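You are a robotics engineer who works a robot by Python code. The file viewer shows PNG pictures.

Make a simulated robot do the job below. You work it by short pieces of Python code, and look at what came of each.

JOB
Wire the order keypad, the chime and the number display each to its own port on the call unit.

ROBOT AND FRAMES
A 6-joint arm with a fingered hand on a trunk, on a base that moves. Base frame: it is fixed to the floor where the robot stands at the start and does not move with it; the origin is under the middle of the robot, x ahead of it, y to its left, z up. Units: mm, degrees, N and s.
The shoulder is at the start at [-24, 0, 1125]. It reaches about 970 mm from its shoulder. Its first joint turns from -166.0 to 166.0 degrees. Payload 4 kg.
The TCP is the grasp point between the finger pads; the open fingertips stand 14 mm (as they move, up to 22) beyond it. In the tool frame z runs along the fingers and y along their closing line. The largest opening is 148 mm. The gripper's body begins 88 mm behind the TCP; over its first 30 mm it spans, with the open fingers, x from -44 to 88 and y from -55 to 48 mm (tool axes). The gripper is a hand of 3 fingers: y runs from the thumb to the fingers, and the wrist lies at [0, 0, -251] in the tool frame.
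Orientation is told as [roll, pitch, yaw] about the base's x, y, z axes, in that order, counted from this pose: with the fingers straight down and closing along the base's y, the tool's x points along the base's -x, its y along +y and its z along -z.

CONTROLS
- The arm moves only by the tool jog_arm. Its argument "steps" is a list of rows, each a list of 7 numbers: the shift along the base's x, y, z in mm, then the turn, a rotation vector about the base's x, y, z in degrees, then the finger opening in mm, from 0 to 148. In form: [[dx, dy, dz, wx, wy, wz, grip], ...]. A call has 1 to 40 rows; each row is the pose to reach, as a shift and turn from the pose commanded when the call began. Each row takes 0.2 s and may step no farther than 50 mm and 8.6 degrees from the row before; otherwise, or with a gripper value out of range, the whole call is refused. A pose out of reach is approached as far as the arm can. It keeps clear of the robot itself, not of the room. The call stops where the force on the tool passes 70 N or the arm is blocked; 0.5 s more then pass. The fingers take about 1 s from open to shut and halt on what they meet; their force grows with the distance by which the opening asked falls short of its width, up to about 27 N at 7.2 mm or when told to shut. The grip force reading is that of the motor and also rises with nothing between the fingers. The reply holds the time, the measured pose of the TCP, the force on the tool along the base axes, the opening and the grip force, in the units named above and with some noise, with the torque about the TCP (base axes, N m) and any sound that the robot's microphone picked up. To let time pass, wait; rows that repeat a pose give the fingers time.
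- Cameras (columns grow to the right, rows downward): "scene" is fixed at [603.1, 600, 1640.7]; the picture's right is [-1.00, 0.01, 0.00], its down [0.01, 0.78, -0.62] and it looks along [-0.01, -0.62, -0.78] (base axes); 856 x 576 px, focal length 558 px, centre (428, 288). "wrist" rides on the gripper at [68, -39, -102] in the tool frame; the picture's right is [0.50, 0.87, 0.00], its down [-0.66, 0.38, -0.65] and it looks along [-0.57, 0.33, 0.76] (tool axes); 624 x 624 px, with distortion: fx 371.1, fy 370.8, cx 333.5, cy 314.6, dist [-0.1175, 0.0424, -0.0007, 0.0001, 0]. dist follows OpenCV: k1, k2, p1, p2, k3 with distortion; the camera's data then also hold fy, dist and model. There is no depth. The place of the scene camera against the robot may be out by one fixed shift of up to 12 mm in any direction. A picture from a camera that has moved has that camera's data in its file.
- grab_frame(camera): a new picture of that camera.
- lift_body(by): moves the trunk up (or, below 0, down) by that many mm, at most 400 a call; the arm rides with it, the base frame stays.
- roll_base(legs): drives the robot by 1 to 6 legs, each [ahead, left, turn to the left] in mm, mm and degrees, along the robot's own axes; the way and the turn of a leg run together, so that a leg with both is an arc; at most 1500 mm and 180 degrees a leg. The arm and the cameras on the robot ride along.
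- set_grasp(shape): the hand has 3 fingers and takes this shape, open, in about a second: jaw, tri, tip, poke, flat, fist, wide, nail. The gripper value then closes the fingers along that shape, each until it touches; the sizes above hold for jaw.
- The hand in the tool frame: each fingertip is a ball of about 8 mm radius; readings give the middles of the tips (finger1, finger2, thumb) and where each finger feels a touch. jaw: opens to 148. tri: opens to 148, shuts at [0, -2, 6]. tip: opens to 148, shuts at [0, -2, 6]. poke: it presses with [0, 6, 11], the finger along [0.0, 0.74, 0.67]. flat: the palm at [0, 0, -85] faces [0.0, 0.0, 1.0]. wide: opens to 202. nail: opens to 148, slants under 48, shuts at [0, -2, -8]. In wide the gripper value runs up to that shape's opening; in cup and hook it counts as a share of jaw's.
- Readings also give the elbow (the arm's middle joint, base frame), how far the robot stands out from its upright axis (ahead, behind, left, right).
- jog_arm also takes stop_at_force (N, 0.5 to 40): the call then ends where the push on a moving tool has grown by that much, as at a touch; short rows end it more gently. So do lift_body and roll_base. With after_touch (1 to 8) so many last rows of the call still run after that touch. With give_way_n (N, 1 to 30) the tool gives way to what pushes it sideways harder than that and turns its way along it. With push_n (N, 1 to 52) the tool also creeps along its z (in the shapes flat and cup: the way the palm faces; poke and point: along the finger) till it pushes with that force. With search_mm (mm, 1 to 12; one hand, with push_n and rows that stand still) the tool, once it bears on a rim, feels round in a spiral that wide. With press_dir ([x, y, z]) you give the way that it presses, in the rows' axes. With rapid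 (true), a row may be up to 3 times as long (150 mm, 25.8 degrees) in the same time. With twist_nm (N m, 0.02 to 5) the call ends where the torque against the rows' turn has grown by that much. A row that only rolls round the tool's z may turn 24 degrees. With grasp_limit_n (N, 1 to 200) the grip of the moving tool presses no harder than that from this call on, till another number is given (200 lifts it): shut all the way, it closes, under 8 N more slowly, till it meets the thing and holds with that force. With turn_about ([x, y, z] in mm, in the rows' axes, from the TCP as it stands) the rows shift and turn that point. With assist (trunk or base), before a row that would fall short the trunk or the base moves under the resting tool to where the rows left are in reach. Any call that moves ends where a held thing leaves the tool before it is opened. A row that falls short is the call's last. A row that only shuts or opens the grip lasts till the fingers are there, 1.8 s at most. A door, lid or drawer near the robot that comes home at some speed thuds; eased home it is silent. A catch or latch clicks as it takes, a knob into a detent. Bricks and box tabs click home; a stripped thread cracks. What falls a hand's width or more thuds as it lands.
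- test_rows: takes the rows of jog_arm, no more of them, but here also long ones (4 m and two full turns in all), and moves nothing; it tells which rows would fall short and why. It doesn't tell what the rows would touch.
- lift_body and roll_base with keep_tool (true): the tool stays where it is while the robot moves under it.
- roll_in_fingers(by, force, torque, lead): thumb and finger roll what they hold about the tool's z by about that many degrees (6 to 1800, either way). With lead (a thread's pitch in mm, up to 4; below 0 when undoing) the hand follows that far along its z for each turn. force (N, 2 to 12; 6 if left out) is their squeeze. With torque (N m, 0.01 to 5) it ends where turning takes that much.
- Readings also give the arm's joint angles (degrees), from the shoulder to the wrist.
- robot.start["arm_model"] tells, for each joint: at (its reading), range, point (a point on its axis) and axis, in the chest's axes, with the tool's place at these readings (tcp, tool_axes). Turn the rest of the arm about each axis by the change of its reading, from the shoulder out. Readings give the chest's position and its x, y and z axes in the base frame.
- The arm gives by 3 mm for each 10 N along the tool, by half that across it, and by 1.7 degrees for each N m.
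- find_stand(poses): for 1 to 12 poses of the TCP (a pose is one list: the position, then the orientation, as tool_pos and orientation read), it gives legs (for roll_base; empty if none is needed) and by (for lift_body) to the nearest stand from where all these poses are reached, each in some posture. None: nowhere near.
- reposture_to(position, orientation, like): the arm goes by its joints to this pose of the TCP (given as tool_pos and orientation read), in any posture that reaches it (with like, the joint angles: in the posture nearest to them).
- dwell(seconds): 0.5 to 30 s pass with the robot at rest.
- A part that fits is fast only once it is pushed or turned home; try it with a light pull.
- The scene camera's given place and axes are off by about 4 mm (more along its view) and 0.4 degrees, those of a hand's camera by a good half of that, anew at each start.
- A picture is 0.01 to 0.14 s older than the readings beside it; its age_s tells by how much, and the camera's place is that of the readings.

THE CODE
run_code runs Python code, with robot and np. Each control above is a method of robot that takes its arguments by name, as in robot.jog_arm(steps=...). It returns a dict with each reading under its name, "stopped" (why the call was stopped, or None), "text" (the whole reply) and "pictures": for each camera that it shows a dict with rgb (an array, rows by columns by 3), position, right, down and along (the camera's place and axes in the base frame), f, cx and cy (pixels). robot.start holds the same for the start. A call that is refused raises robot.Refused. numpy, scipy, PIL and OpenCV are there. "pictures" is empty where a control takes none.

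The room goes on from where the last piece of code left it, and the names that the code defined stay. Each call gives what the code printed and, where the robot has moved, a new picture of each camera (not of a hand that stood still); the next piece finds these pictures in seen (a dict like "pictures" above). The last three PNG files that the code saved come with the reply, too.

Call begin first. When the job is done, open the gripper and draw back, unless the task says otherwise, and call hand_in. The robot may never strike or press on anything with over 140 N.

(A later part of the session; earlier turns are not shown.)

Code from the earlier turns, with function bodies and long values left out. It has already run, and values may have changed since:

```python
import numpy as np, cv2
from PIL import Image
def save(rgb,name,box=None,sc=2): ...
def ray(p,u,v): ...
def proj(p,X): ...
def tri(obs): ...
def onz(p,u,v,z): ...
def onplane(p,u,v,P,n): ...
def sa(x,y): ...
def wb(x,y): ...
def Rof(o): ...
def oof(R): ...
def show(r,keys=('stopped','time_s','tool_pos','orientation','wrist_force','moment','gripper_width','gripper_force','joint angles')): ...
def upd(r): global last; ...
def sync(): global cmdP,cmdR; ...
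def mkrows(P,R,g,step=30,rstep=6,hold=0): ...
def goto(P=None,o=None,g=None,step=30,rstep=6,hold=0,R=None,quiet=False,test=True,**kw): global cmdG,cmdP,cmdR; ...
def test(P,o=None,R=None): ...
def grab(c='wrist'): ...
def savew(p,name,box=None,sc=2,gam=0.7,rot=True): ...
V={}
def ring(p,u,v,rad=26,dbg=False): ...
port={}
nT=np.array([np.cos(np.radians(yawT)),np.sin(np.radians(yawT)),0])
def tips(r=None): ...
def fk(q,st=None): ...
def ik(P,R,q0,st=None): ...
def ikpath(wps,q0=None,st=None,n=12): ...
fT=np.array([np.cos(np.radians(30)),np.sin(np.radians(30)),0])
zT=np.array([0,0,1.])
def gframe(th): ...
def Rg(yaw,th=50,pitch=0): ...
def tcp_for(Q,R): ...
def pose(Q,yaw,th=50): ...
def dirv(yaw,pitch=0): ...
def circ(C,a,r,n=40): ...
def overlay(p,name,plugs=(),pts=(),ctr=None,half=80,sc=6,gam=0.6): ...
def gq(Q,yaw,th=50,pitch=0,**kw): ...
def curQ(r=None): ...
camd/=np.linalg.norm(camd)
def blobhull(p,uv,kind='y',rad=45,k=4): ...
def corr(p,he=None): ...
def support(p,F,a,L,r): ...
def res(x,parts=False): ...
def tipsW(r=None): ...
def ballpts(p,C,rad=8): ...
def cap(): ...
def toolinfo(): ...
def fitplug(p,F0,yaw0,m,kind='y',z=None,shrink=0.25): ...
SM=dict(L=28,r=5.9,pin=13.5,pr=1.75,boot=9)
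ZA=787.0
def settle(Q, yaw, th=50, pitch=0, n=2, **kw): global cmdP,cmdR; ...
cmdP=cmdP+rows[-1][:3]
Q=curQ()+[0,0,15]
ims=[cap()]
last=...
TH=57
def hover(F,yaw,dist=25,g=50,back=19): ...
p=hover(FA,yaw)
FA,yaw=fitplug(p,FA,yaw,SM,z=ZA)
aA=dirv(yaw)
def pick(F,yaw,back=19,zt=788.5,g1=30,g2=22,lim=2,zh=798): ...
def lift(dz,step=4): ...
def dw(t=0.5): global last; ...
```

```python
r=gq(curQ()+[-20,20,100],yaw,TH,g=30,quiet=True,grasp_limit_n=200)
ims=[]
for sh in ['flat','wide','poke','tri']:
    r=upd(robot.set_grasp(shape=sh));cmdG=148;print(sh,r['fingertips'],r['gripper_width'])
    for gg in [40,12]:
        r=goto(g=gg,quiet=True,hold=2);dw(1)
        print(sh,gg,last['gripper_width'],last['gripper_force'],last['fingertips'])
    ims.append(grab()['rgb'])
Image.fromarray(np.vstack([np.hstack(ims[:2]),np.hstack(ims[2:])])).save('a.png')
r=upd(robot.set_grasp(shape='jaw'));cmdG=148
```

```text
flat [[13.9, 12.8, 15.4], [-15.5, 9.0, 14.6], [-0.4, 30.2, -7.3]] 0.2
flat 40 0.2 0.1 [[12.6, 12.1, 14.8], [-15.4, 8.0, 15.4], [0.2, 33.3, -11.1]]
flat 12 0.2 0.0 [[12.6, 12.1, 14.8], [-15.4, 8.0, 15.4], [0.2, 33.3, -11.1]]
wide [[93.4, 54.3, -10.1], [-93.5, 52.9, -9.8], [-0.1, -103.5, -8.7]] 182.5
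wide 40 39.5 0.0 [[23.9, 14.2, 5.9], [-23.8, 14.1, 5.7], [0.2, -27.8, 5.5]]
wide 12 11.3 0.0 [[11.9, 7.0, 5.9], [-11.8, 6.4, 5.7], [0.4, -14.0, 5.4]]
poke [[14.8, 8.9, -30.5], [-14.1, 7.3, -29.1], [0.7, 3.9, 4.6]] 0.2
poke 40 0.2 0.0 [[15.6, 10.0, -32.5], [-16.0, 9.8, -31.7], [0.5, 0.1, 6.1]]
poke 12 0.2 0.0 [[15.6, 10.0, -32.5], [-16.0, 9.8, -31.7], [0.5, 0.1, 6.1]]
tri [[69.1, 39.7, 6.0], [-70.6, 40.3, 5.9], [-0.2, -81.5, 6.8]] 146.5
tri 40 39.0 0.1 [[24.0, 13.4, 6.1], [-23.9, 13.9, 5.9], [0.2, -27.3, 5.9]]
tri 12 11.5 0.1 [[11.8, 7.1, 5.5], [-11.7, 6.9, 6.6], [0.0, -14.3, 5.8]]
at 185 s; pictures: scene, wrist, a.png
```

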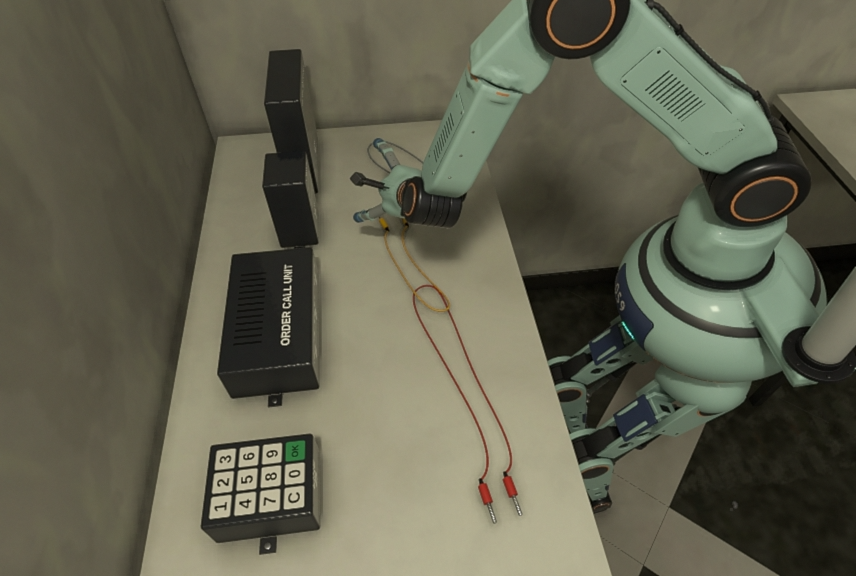

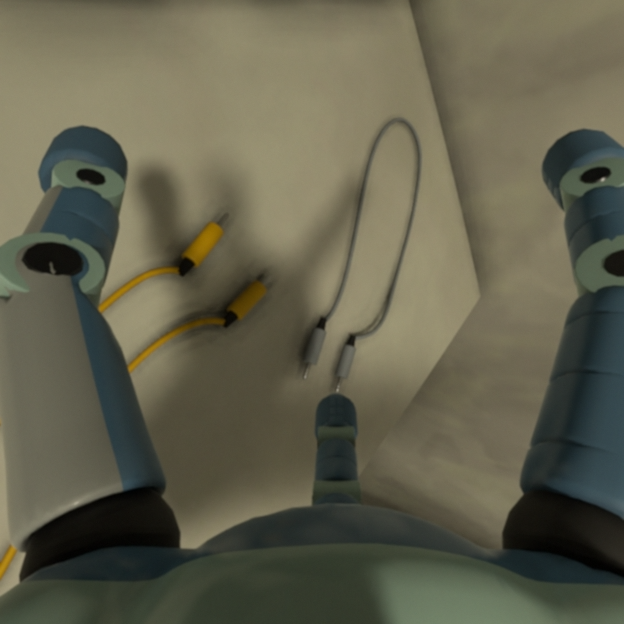

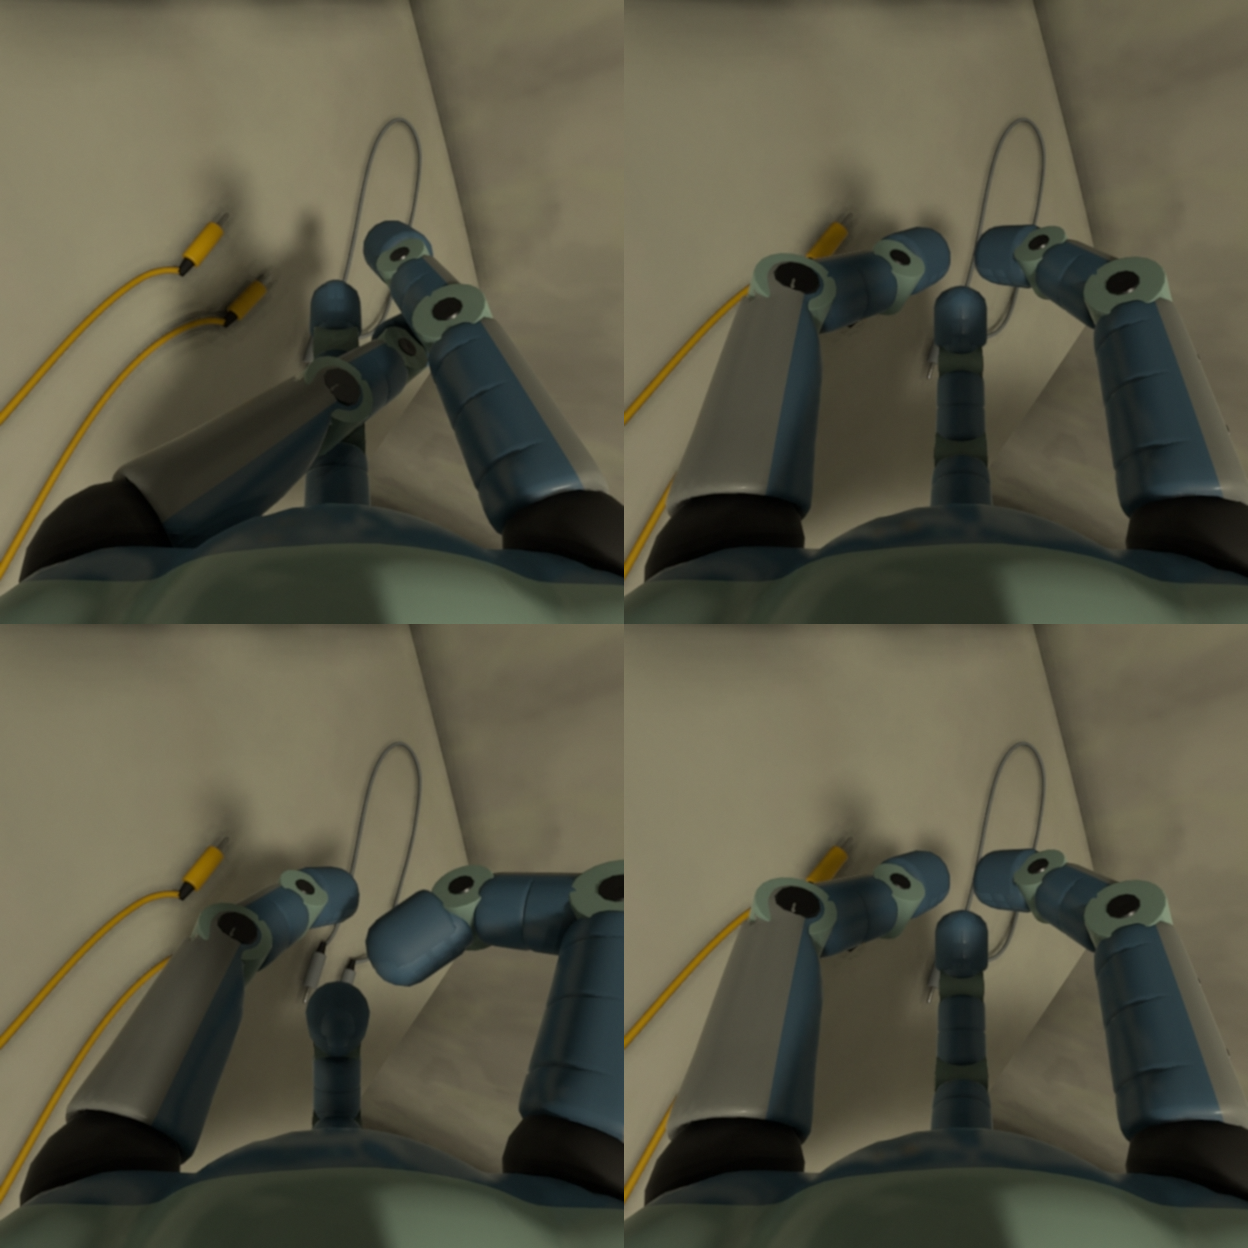

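```python
TH=52
r=goto(g=50,hold=3,quiet=True)
p=hover(FA,yaw)
FA,yaw=fitplug(p,FA,yaw,SM,z=ZA);aA=dirv(yaw)
def straddle(F,yaw,back=19,zt=790.5,g1=30,g2=22,zh=799):
    Q=F-back*dirv(yaw);Q[2]=zh+6
    gq(Q,yaw,TH,g=g1+4,hold=3,quiet=True)
    Q[2]=zh;gq(Q,yaw,TH,g=g1,hold=2,quiet=True)
    goto(g=g2+4,hold=2,quiet=True)
    goto(g=g2,hold=3,quiet=True)
    Q[2]=zt+3;gq(Q,yaw,TH,hold=2,quiet=True)
    e=Q-curQ();print('err',e)
    goto(cmdP+e+[0,0,-3],step=1.5,hold=2,quiet=True);toolinfo()
straddle(FA,yaw)
overlay(cap(),'a.png',[(FA,aA,SM)],ctr=(330,270),half=80,sc=5)
r=goto(cmdP+[0,0,-1.5],g=12,hold=2,quiet=True,grasp_limit_n=2);toolinfo();print(last['fingertips'],last['time_s'])
dw(1.5);toolinfo();print(last['fingertips'])
overlay(cap(),'b.png',[(FA,aA,SM)],ctr=(330,270),half=80,sc=5)
```

```text
fit [ 696.76 -273.17  -67.28] rms 2.37
err [-1.74 -1.48  1.95]
w 21.5 F 0.1 r [19.2 18.6 19.2] z [6.5 6.4 5.8] | Q [ 689.57 -256.85  792.35] pinch mid [ 688.95 -255.48  790.24] F [-0.1, -1.0, 0.2] [-0.16, 0.0, -0.08]
w 20.3 F 0.1 r [16.3 15.6 15.8] z [4.5 5.4 5.9] | Q [ 688.77 -257.05  791.25] pinch mid [ 688.36 -256.52  790.99] F [0.1, 0.2, -0.6] [-0.41, 0.24, 0.14]
[[14.1, 8.1, 4.5], [-13.0, 8.7, 5.4], [0.0, -15.8, 5.9]] 195.5
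w 13.9 F 1.6 r [12.3 13.5 13.1] z [5.  4.7 5.1] | Q [ 688.77 -256.95  791.35] pinch mid [ 688.38 -256.45  792.36] F [-0.1, 0.5, 0.4] [0.04, 0.03, 0.11]
   > touch: [-, [-9.5, -0.5, 8.1], [-4.9, -9.2, 6.4]]
[[10.8, 5.8, 5.0], [-11.5, 7.0, 4.7], [0.3, -13.1, 5.1]]
at 197 s; pictures: scene, wrist, a.png, b.png
```

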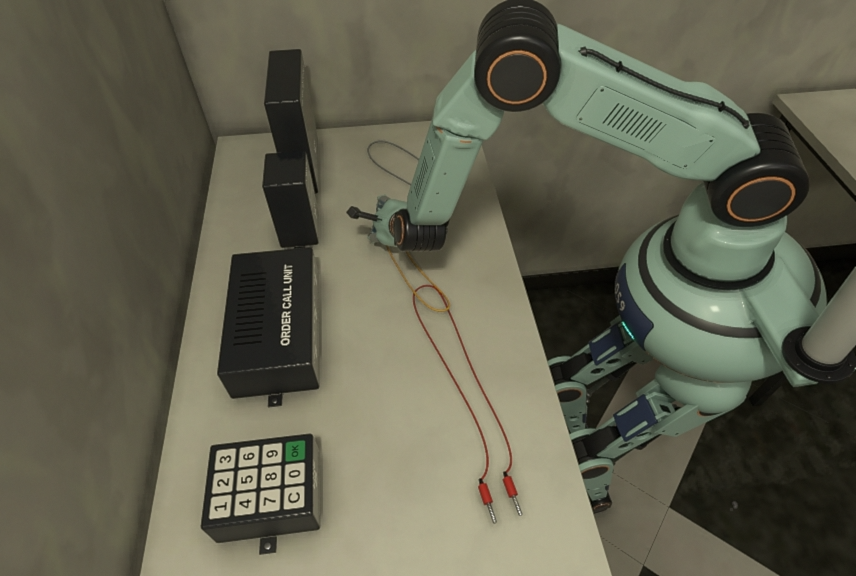

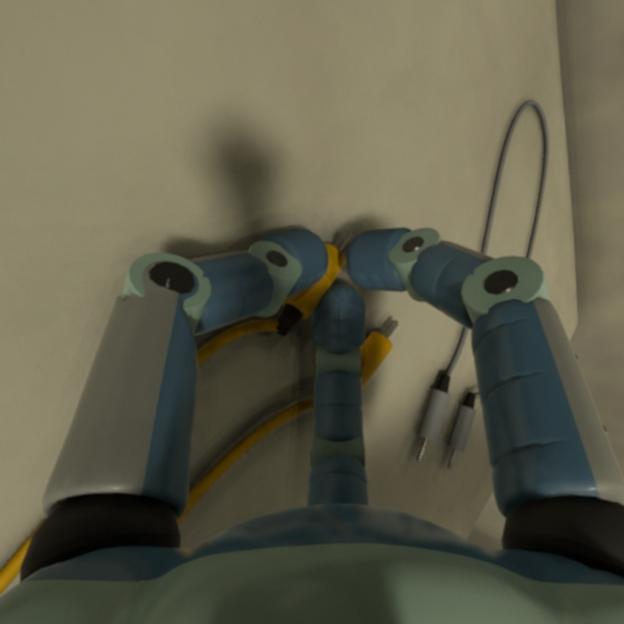

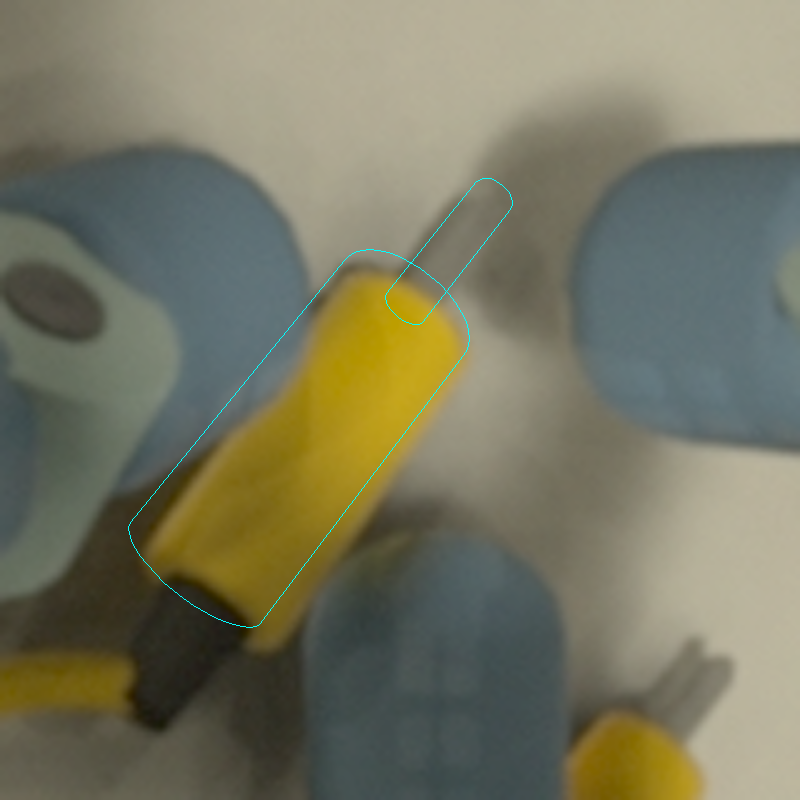

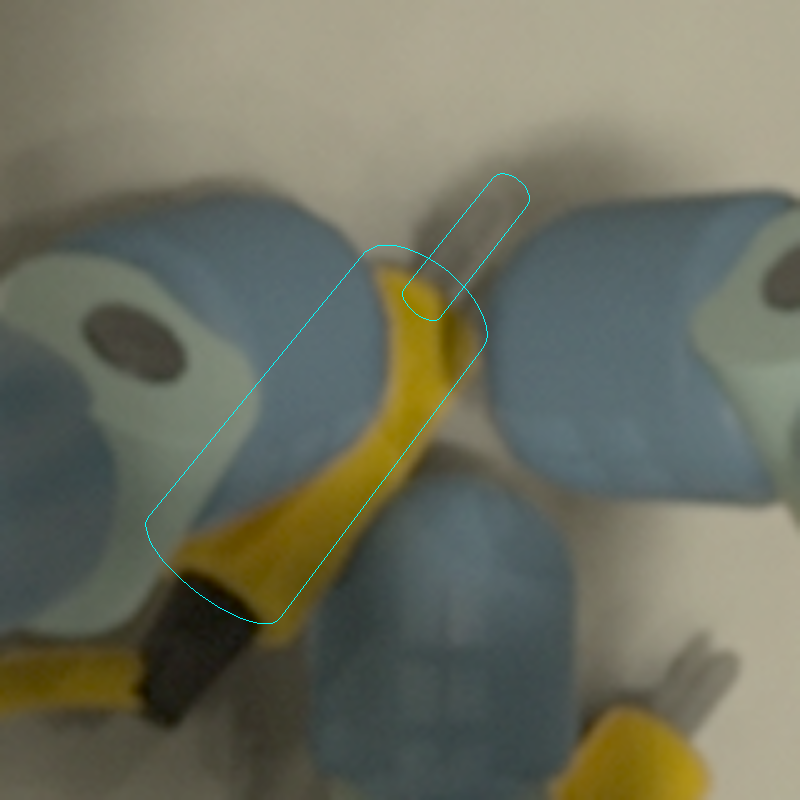

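```python
r=goto(g=19,hold=3,quiet=True);toolinfo()
r=goto(cmdP+[0,0,-2.5],hold=2,quiet=True);toolinfo()
r=goto(cmdP+[0,0,-0.5],g=12,hold=8,quiet=True,grasp_limit_n=2);toolinfo();print(last['fingertips'],last['time_s'])
dw(1.5);toolinfo();print(last['fingertips'])
overlay(cap(),'a.png',[(FA,aA,SM)],ctr=(330,270),half=80,sc=5)
lift(14)
overlay(cap(),'b.png',ctr=(330,270),half=80,sc=5)
dw(8);toolinfo();print(last['fingertips'])
overlay(cap(),'c.png',ctr=(330,270),half=80,sc=5)
```

```text
w 18.1 F 0.0 r [16.8 18.3 17. ] z [6.1 6.  6.1] | Q [ 688.77 -257.05  791.25] pinch mid [ 687.72 -256.16  789.57] F [0.4, -0.8, 0.5] [-0.22, -0.02, -0.1]
w 18.9 F 0.0 r [17.1 16.8 16.4] z [5.6 6.5 4.1] | Q [ 689.98 -257.55  789.05] pinch mid [ 689.03 -256.54  788.5 ] F [0.9, 0.2, 4.5] [0.56, -0.19, 4.07]
   > touch: [-, [-21.3, 8.1, 11.4], [-4.4, -17.7, 14.8]]
w 15.9 F 2.1 r [12.7 14.8 13.8] z [4.9 4.9 4.6] | Q [ 689.88 -257.85  787.85] pinch mid [ 688.78 -257.31  788.69] F [0.4, -0.2, 2.8] [0.97, 0.44, 3.44]
   > touch: [-, [-9.7, 1.2, 6.5], [-3.4, -12.9, 10.7]]
[[11.0, 6.3, 4.9], [-12.1, 8.5, 4.9], [-0.3, -13.8, 4.6]] 201.6
w 15.9 F 1.5 r [12.7 14.8 13.8] z [4.9 4.9 4.6] | Q [ 689.88 -257.85  787.85] pinch mid [ 688.78 -257.31  788.69] F [0.4, 0.8, 4.1] [0.96, 0.55, 3.43]
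   > touch: [-, [-10.3, 1.2, 6.1], [-4.1, -12.7, 11.5]]
[[11.0, 6.3, 4.9], [-12.1, 8.5, 4.9], [-0.3, -13.8, 4.6]]
w 15.4 F 1.9 r [12.7 13.4 14.9] z [4.9 5.3 4.8] | Q [ 687.77 -256.75  801.15] pinch mid [ 688.2  -256.06  802.1 ] F [-0.8, -0.5, 0.1] [-0.33, -0.25, 0.01]
   > touch: [-, [-9.7, 1.2, 6.5], [-3.8, -8.9, 5.8]]
[[11.0, 6.3, 4.9], [-11.2, 7.4, 5.3], [0.9, -14.9, 4.8]]
w 15.4 F 2.4 r [12.7 13.4 14.9] z [4.9 5.3 4.8] | Q [ 687.77 -256.75  800.95] pinch mid [ 688.2  -256.05  801.9 ] F [-0.2, 0.3, -0.8] [0.04, 0.02, -0.14]
   > touch: [-, [-10.5, 1.0, 5.4], [-4.8, -9.0, 6.3]]
[[11.0, 6.3, 4.9], [-11.2, 7.4, 5.3], [0.9, -14.9, 4.8]]
at 212 s; pictures: scene, wrist, a.png, b.png, c.png
```

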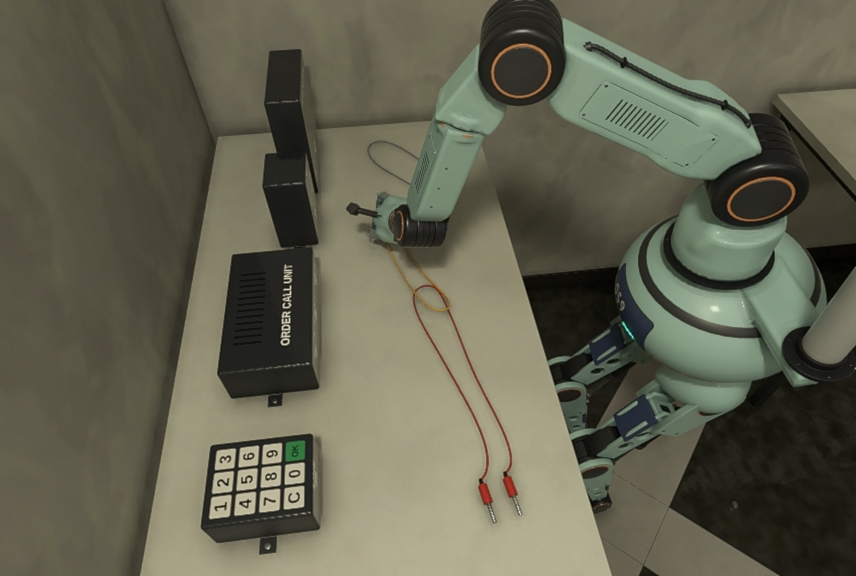

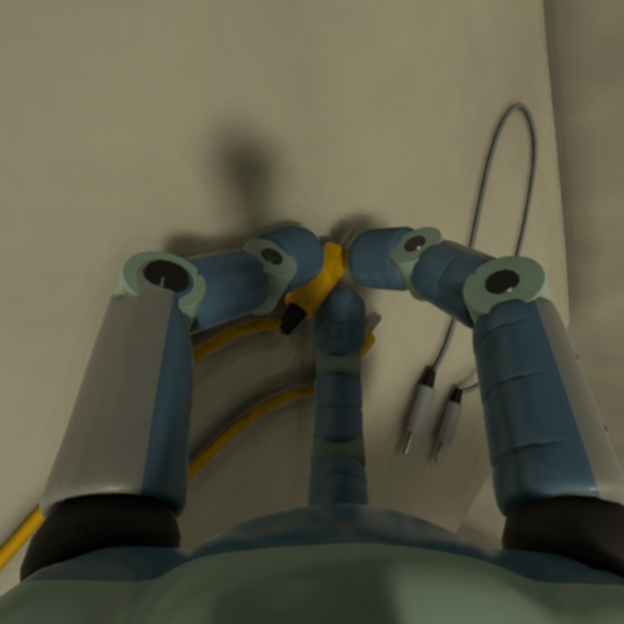

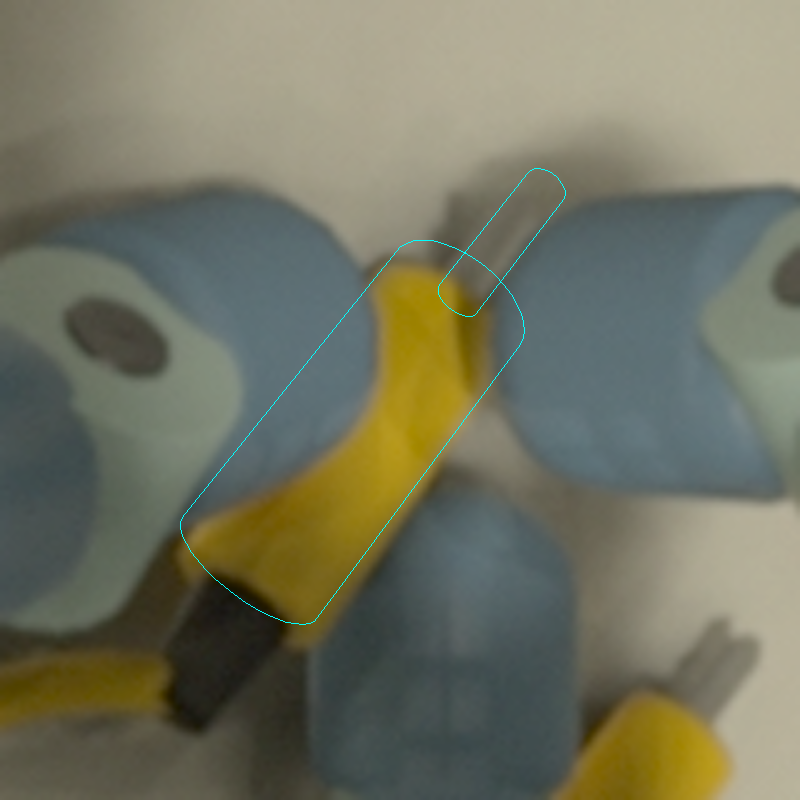

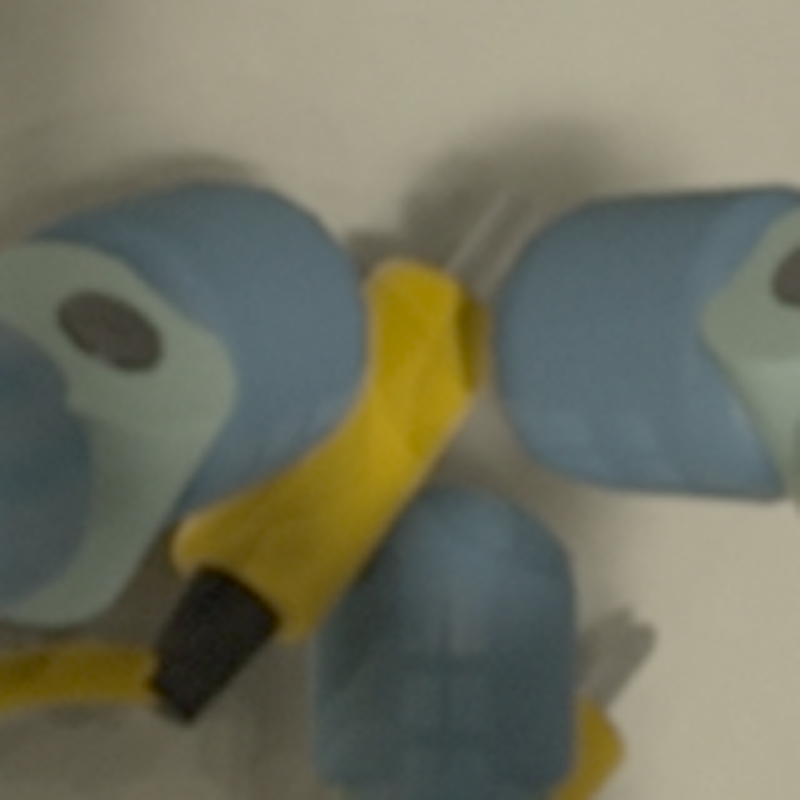

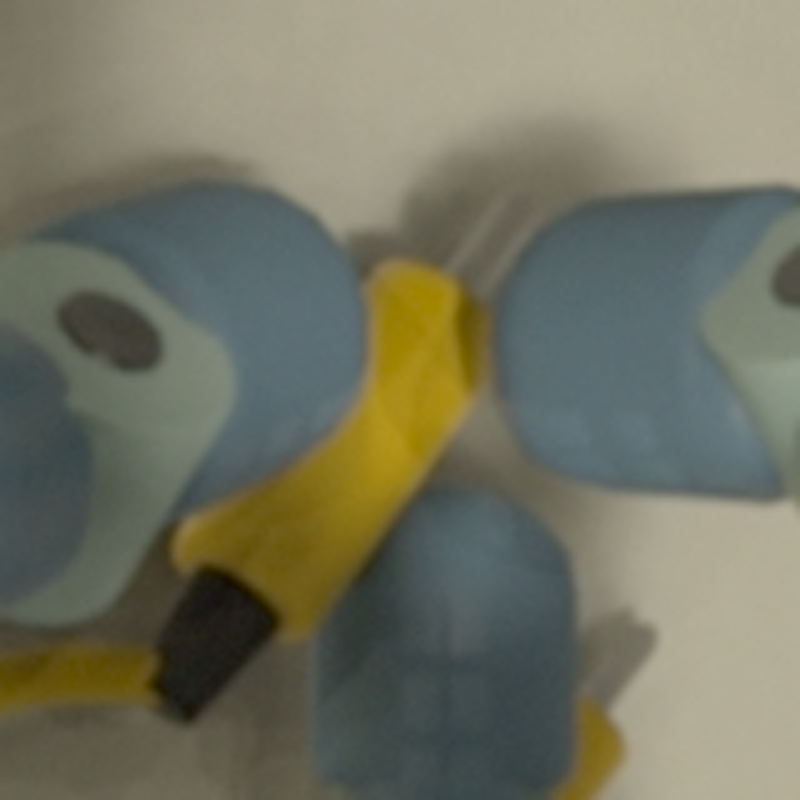

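```python
for i,f in enumerate((4,6,9)):
    r=goto(g=12,hold=3,quiet=True,grasp_limit_n=f)
    dw(2);toolinfo();print(last['fingertips'])
    overlay(cap(),'abc'[i]+'.png',ctr=(330,270),half=80,sc=5)
    t=np.array(last['fingertips'])
    if np.hypot(*t[0,:2])<9 or np.hypot(*t[2,:2])<12: break
```

```text
w 14.8 F 3.2 r [11.1 13.4 14.9] z [3.5 4.4 4.8] | Q [ 687.77 -256.75  800.95] pinch mid [ 688.1  -255.7   802.16] F [0.3, 0.0, -0.1] [-0.12, 0.14, -0.14]
   > touch: [-, [-9.4, 0.5, 5.2], [-4.9, -9.7, 6.8]]
[[9.4, 5.9, 3.5], [-11.2, 7.3, 4.4], [0.9, -14.9, 4.8]]
w 15.6 F 3.0 r [11.1 13.  14.9] z [3.5 5.3 4.8] | Q [ 687.77 -256.75  800.95] pinch mid [ 688.58 -255.53  801.47] F [-0.2, -0.3, -0.2] [-0.03, 0.16, -0.22]
   > touch: [-, [-8.8, -0.2, 5.9], [-4.5, -10.6, 6.2]]
[[9.4, 5.9, 3.5], [-11.6, 5.9, 5.3], [0.9, -14.9, 4.8]]
w 12.2 F 3.3 r [ 9.2 12.1 14.6] z [4.  5.  5.2] | Q [ 687.77 -256.75  800.95] pinch mid [ 688.56 -255.96  801.89] F [-0.4, 0.4, 1.4] [0.09, 0.07, -0.17]
   > touch: [-, [-8.8, 1.1, 5.5], [-4.1, -8.6, 6.8]]
[[7.8, 4.8, 4.0], [-10.2, 6.5, 5.0], [0.3, -14.6, 5.2]]
at 221 s; pictures: scene, wrist, a.png, b.png, c.png
```

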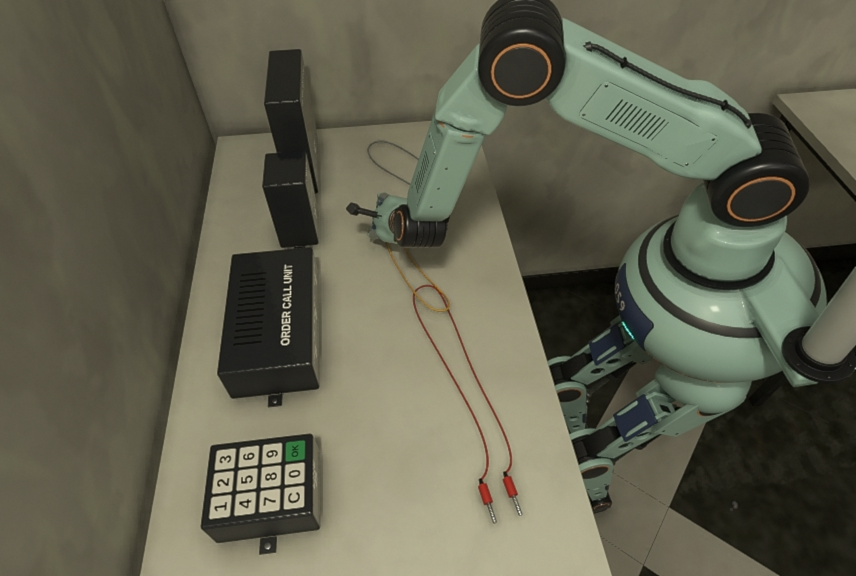

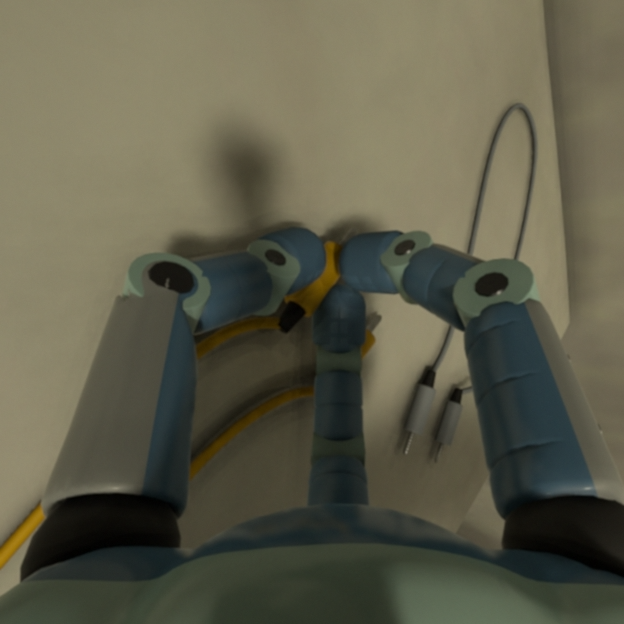

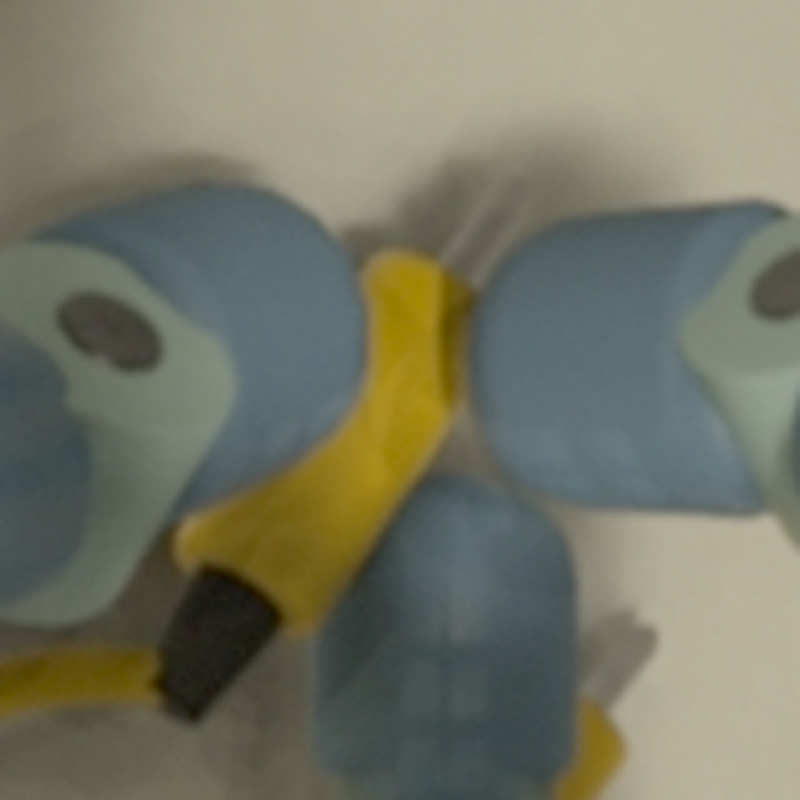

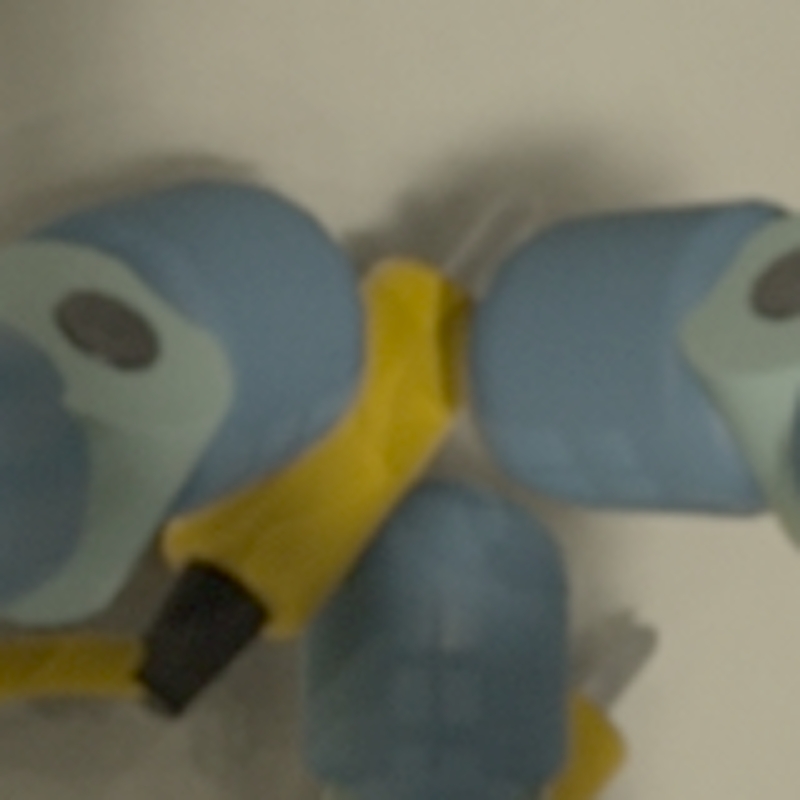

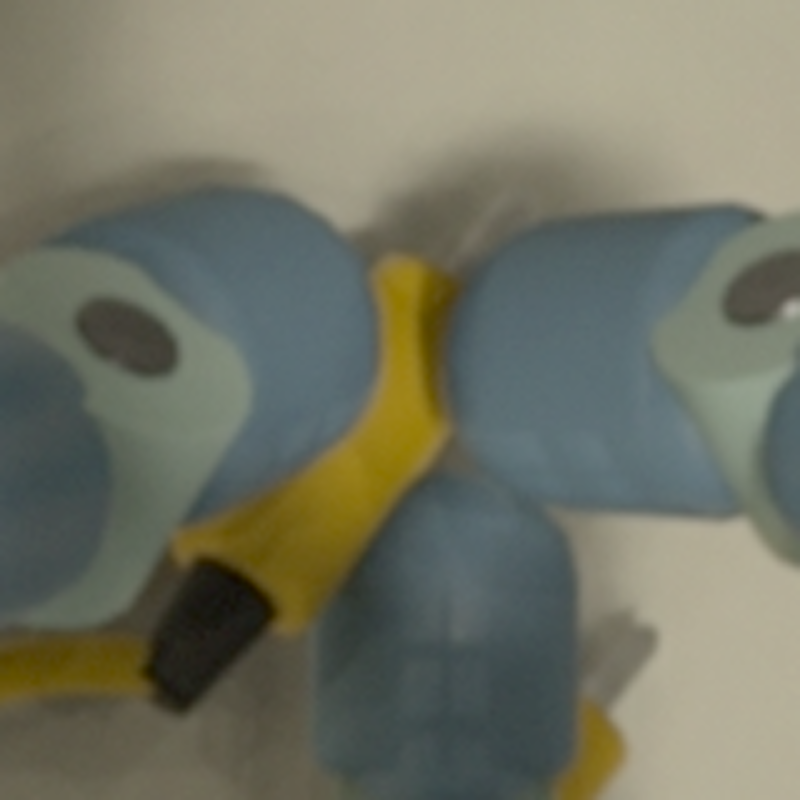

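```python
r=gq(curQ()+[0,0,45],yaw,TH,step=10,quiet=True);print(tips())
r=gq([690,-100,850],-25,TH,step=15,rstep=4,quiet=True);print(tips(),r['joint angles'],r['stopped'])
Pp=port['uK']
r=gq(Pp-nT*70+[0,0,8],6.4,TH,step=15,rstep=4,hold=2,quiet=True);print(r['joint angles'],r['stopped']);toolinfo()
p=cap();overlay(p,'a.png',pts=[Pp],ctr=(335,250),half=100,sc=5)
```

```text
w 10.8 F 0.0 r [13.6 14.5 13.5] z [5.5 5.7 5.8]
w 10.9 F 0.1 r [13.6 14.5 13.5] z [5.5 5.7 5.8] [6.1, 39.2, 0.0, 128.6, 26.5, -47.4, 58.1] None
[-4.2, 42.5, 0.0, 124.0, 5.2, -46.0, 58.3] None
w 10.9 F 0.1 r [13.6 14.5 13.5] z [5.5 5.7 5.8] | Q [723.73  76.44 833.15] pinch mid [723.34  76.19 833.02] F [0.4, -0.7, 0.4] [0.41, -0.03, -0.44]
at 229 s; pictures: scene, wrist, a.png
```

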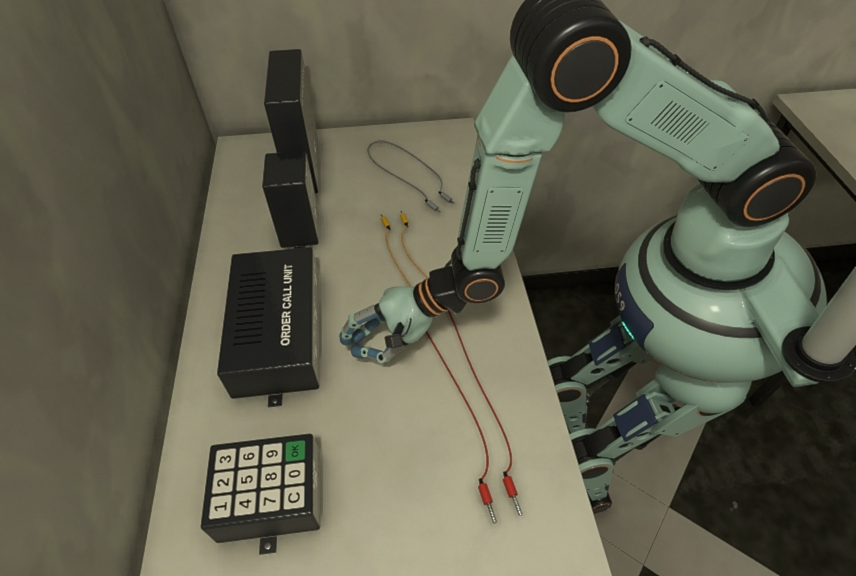

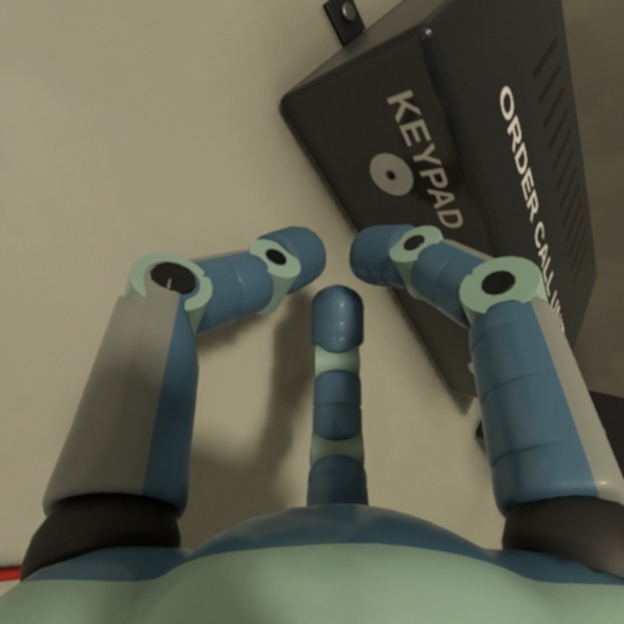

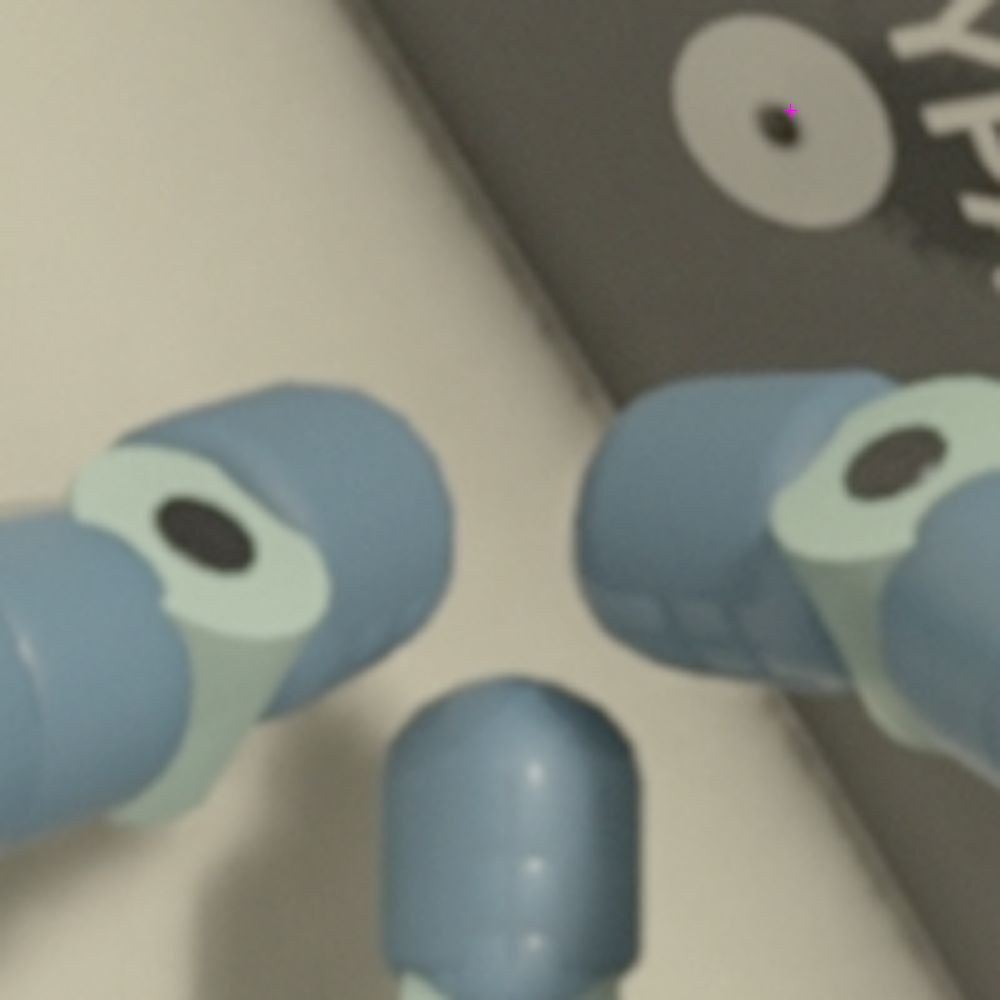

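```python
V['uKa']=p
r=gq([690,-100,850],-25,TH,g=50,quiet=True)
p=hover(FA,yaw,dist=35)
FA,yaw=fitplug(p,FA,yaw,SM,z=ZA);aA=dirv(yaw)
overlay(p,'a.png',[(FA,aA,SM)],ctr=(330,270),half=100,sc=5)
```

```text
fit [ 691.14 -278.66  -66.46] rms 1.42
at 233 s; pictures: scene, wrist, a.png
```

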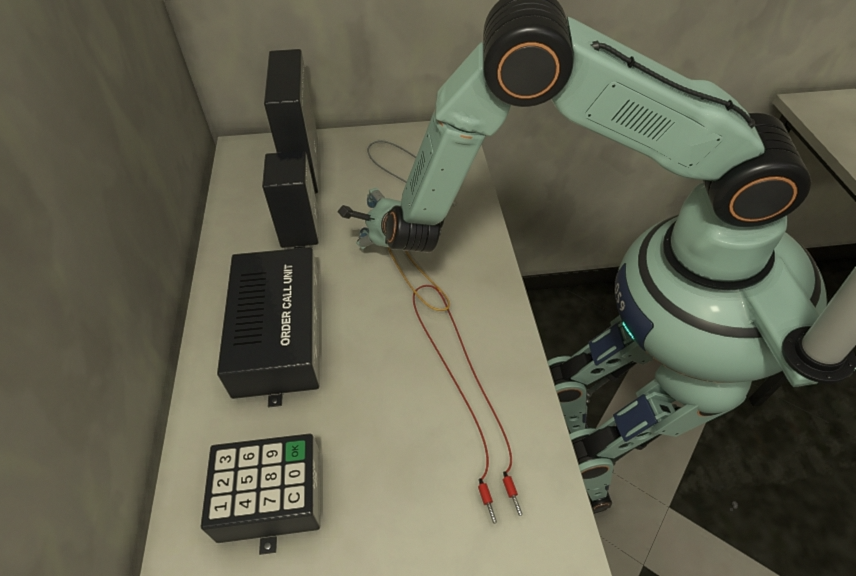

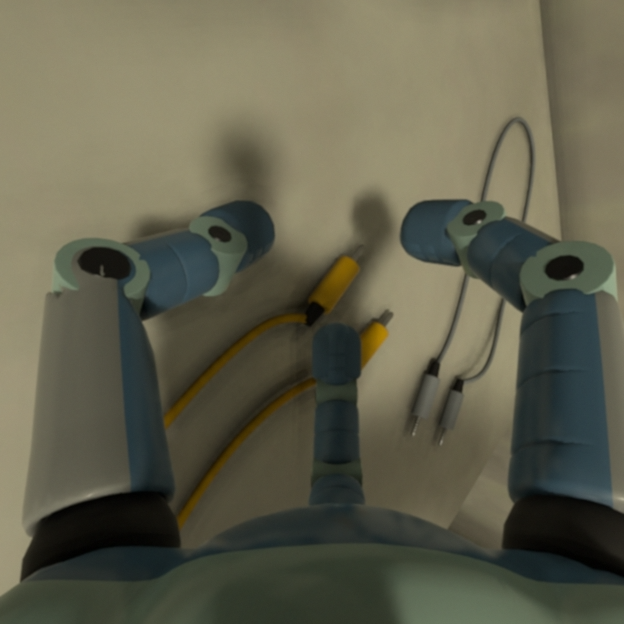

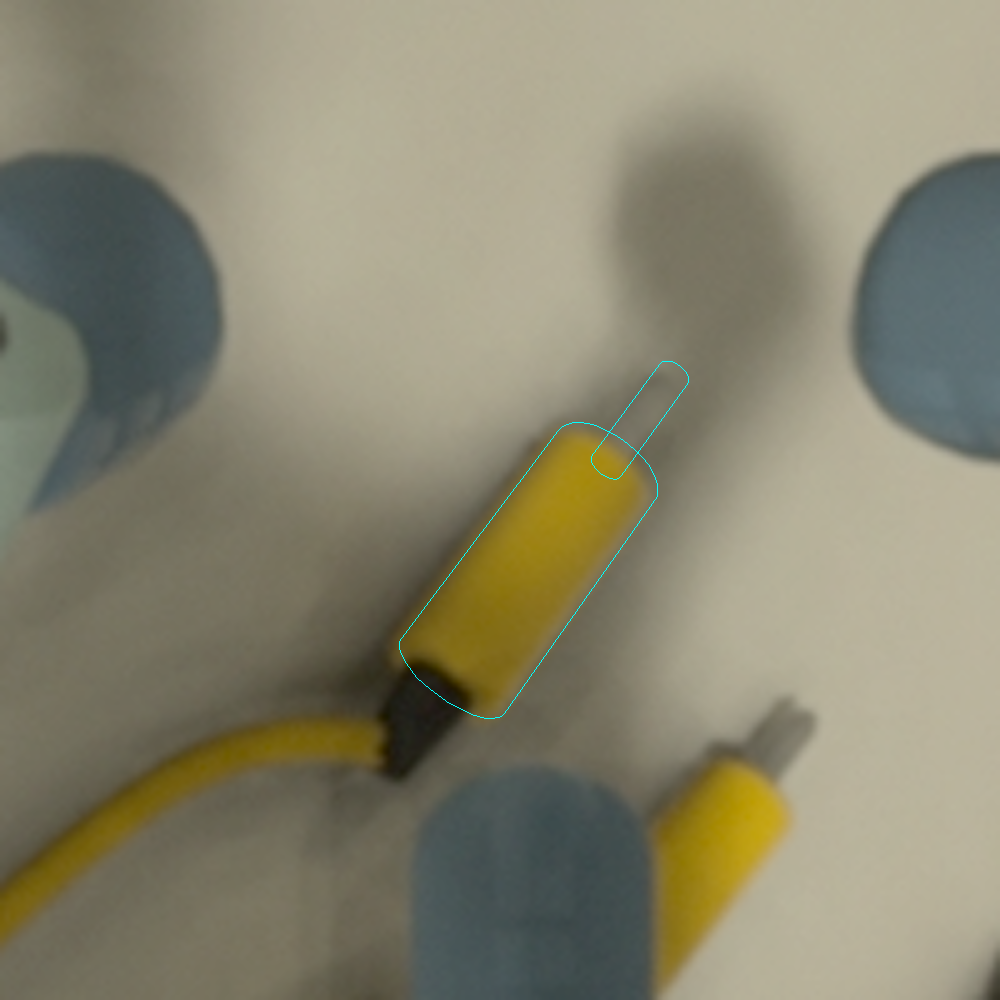

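```python
def held():
    return last['gripper_force']>0.7 and last['gripper_width']>cmdG+0.3
def pinch(g=11,lim=3,g0=19,dz=-2.0):
    goto(g=g0,hold=3,quiet=True)
    # lower until the tips bear lightly
    for i in range(5):
        f=last['mean force'][2]
        if f>1.8: break
        goto(cmdP+[0,0,-1.0],hold=3,quiet=True)
    toolinfo()
    goto(cmdP+[0,0,-0.5],g=g,hold=8,quiet=True,grasp_limit_n=lim);dw(1);toolinfo();print(last['fingertips'])
straddle(FA,yaw,back=20)
overlay(cap(),'a.png',[(FA,aA,SM)],ctr=(330,270),half=80,sc=5)
pinch()
overlay(cap(),'b.png',[(FA,aA,SM)],ctr=(330,270),half=80,sc=5)
lift(16);dw(2);toolinfo()
overlay(cap(),'c.png',ctr=(330,270),half=80,sc=5)
```

```text
err [ 0.65 -2.14  0.45]
w 21.3 F 0.0 r [17.9 18.9 19.1] z [6.4 6.4 6.1] | Q [ 684.3  -260.58  790.25] pinch mid [ 683.87 -259.29  788.12] F [-0.4, -0.4, -0.3] [0.52, -0.08, 0.45]
w 19.7 F 0.2 r [17.7 17.  16.7] z [5.9 6.8 4.9] | Q [ 685.23 -260.68  789.45] pinch mid [ 684.75 -260.1   788.77] F [0.4, -0.1, 2.9] [0.73, -0.37, 2.48]
   > touch: [-, -, [-5.6, -17.9, 14.1]]
w 18.6 F 3.2 r [13.8 14.  15.4] z [4.1 3.2 4.6] | Q [ 684.21 -261.49  789.75] pinch mid [ 684.15 -259.22  790.46] F [-0.3, 0.2, 0.1] [-0.08, 0.01, -0.03]
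   > touch: [-, [-11.1, 0.2, 5.4], [-3.5, -9.3, 6.1]]
[[11.8, 7.1, 4.1], [-12.5, 6.4, 3.2], [0.3, -15.4, 4.6]]
w 14.0 F 2.9 r [12.8 11.8 13. ] z [4.9 4.9 5.9] | Q [ 684.61 -261.39  797.75] pinch mid [ 685.32 -261.03  798.65] F [-0.4, 0.1, -0.1] None
   > stopped in row 4: the held thing left the tool; the commanded pose is now the measured one
[[11.4, 5.8, 4.9], [-10.4, 5.5, 4.9], [0.6, -13.0, 5.9]]
w 11.1 F 0.1 r [12.2 12.6 12.9] z [6.2 5.2 5.7] | Q [ 684.51 -261.39  797.65] pinch mid [ 684.46 -261.23  798.33] F [-0.8, 0.1, 0.0] [-0.12, 0.04, -0.08]
at 248 s; pictures: scene, wrist, a.png, b.png, c.png
```

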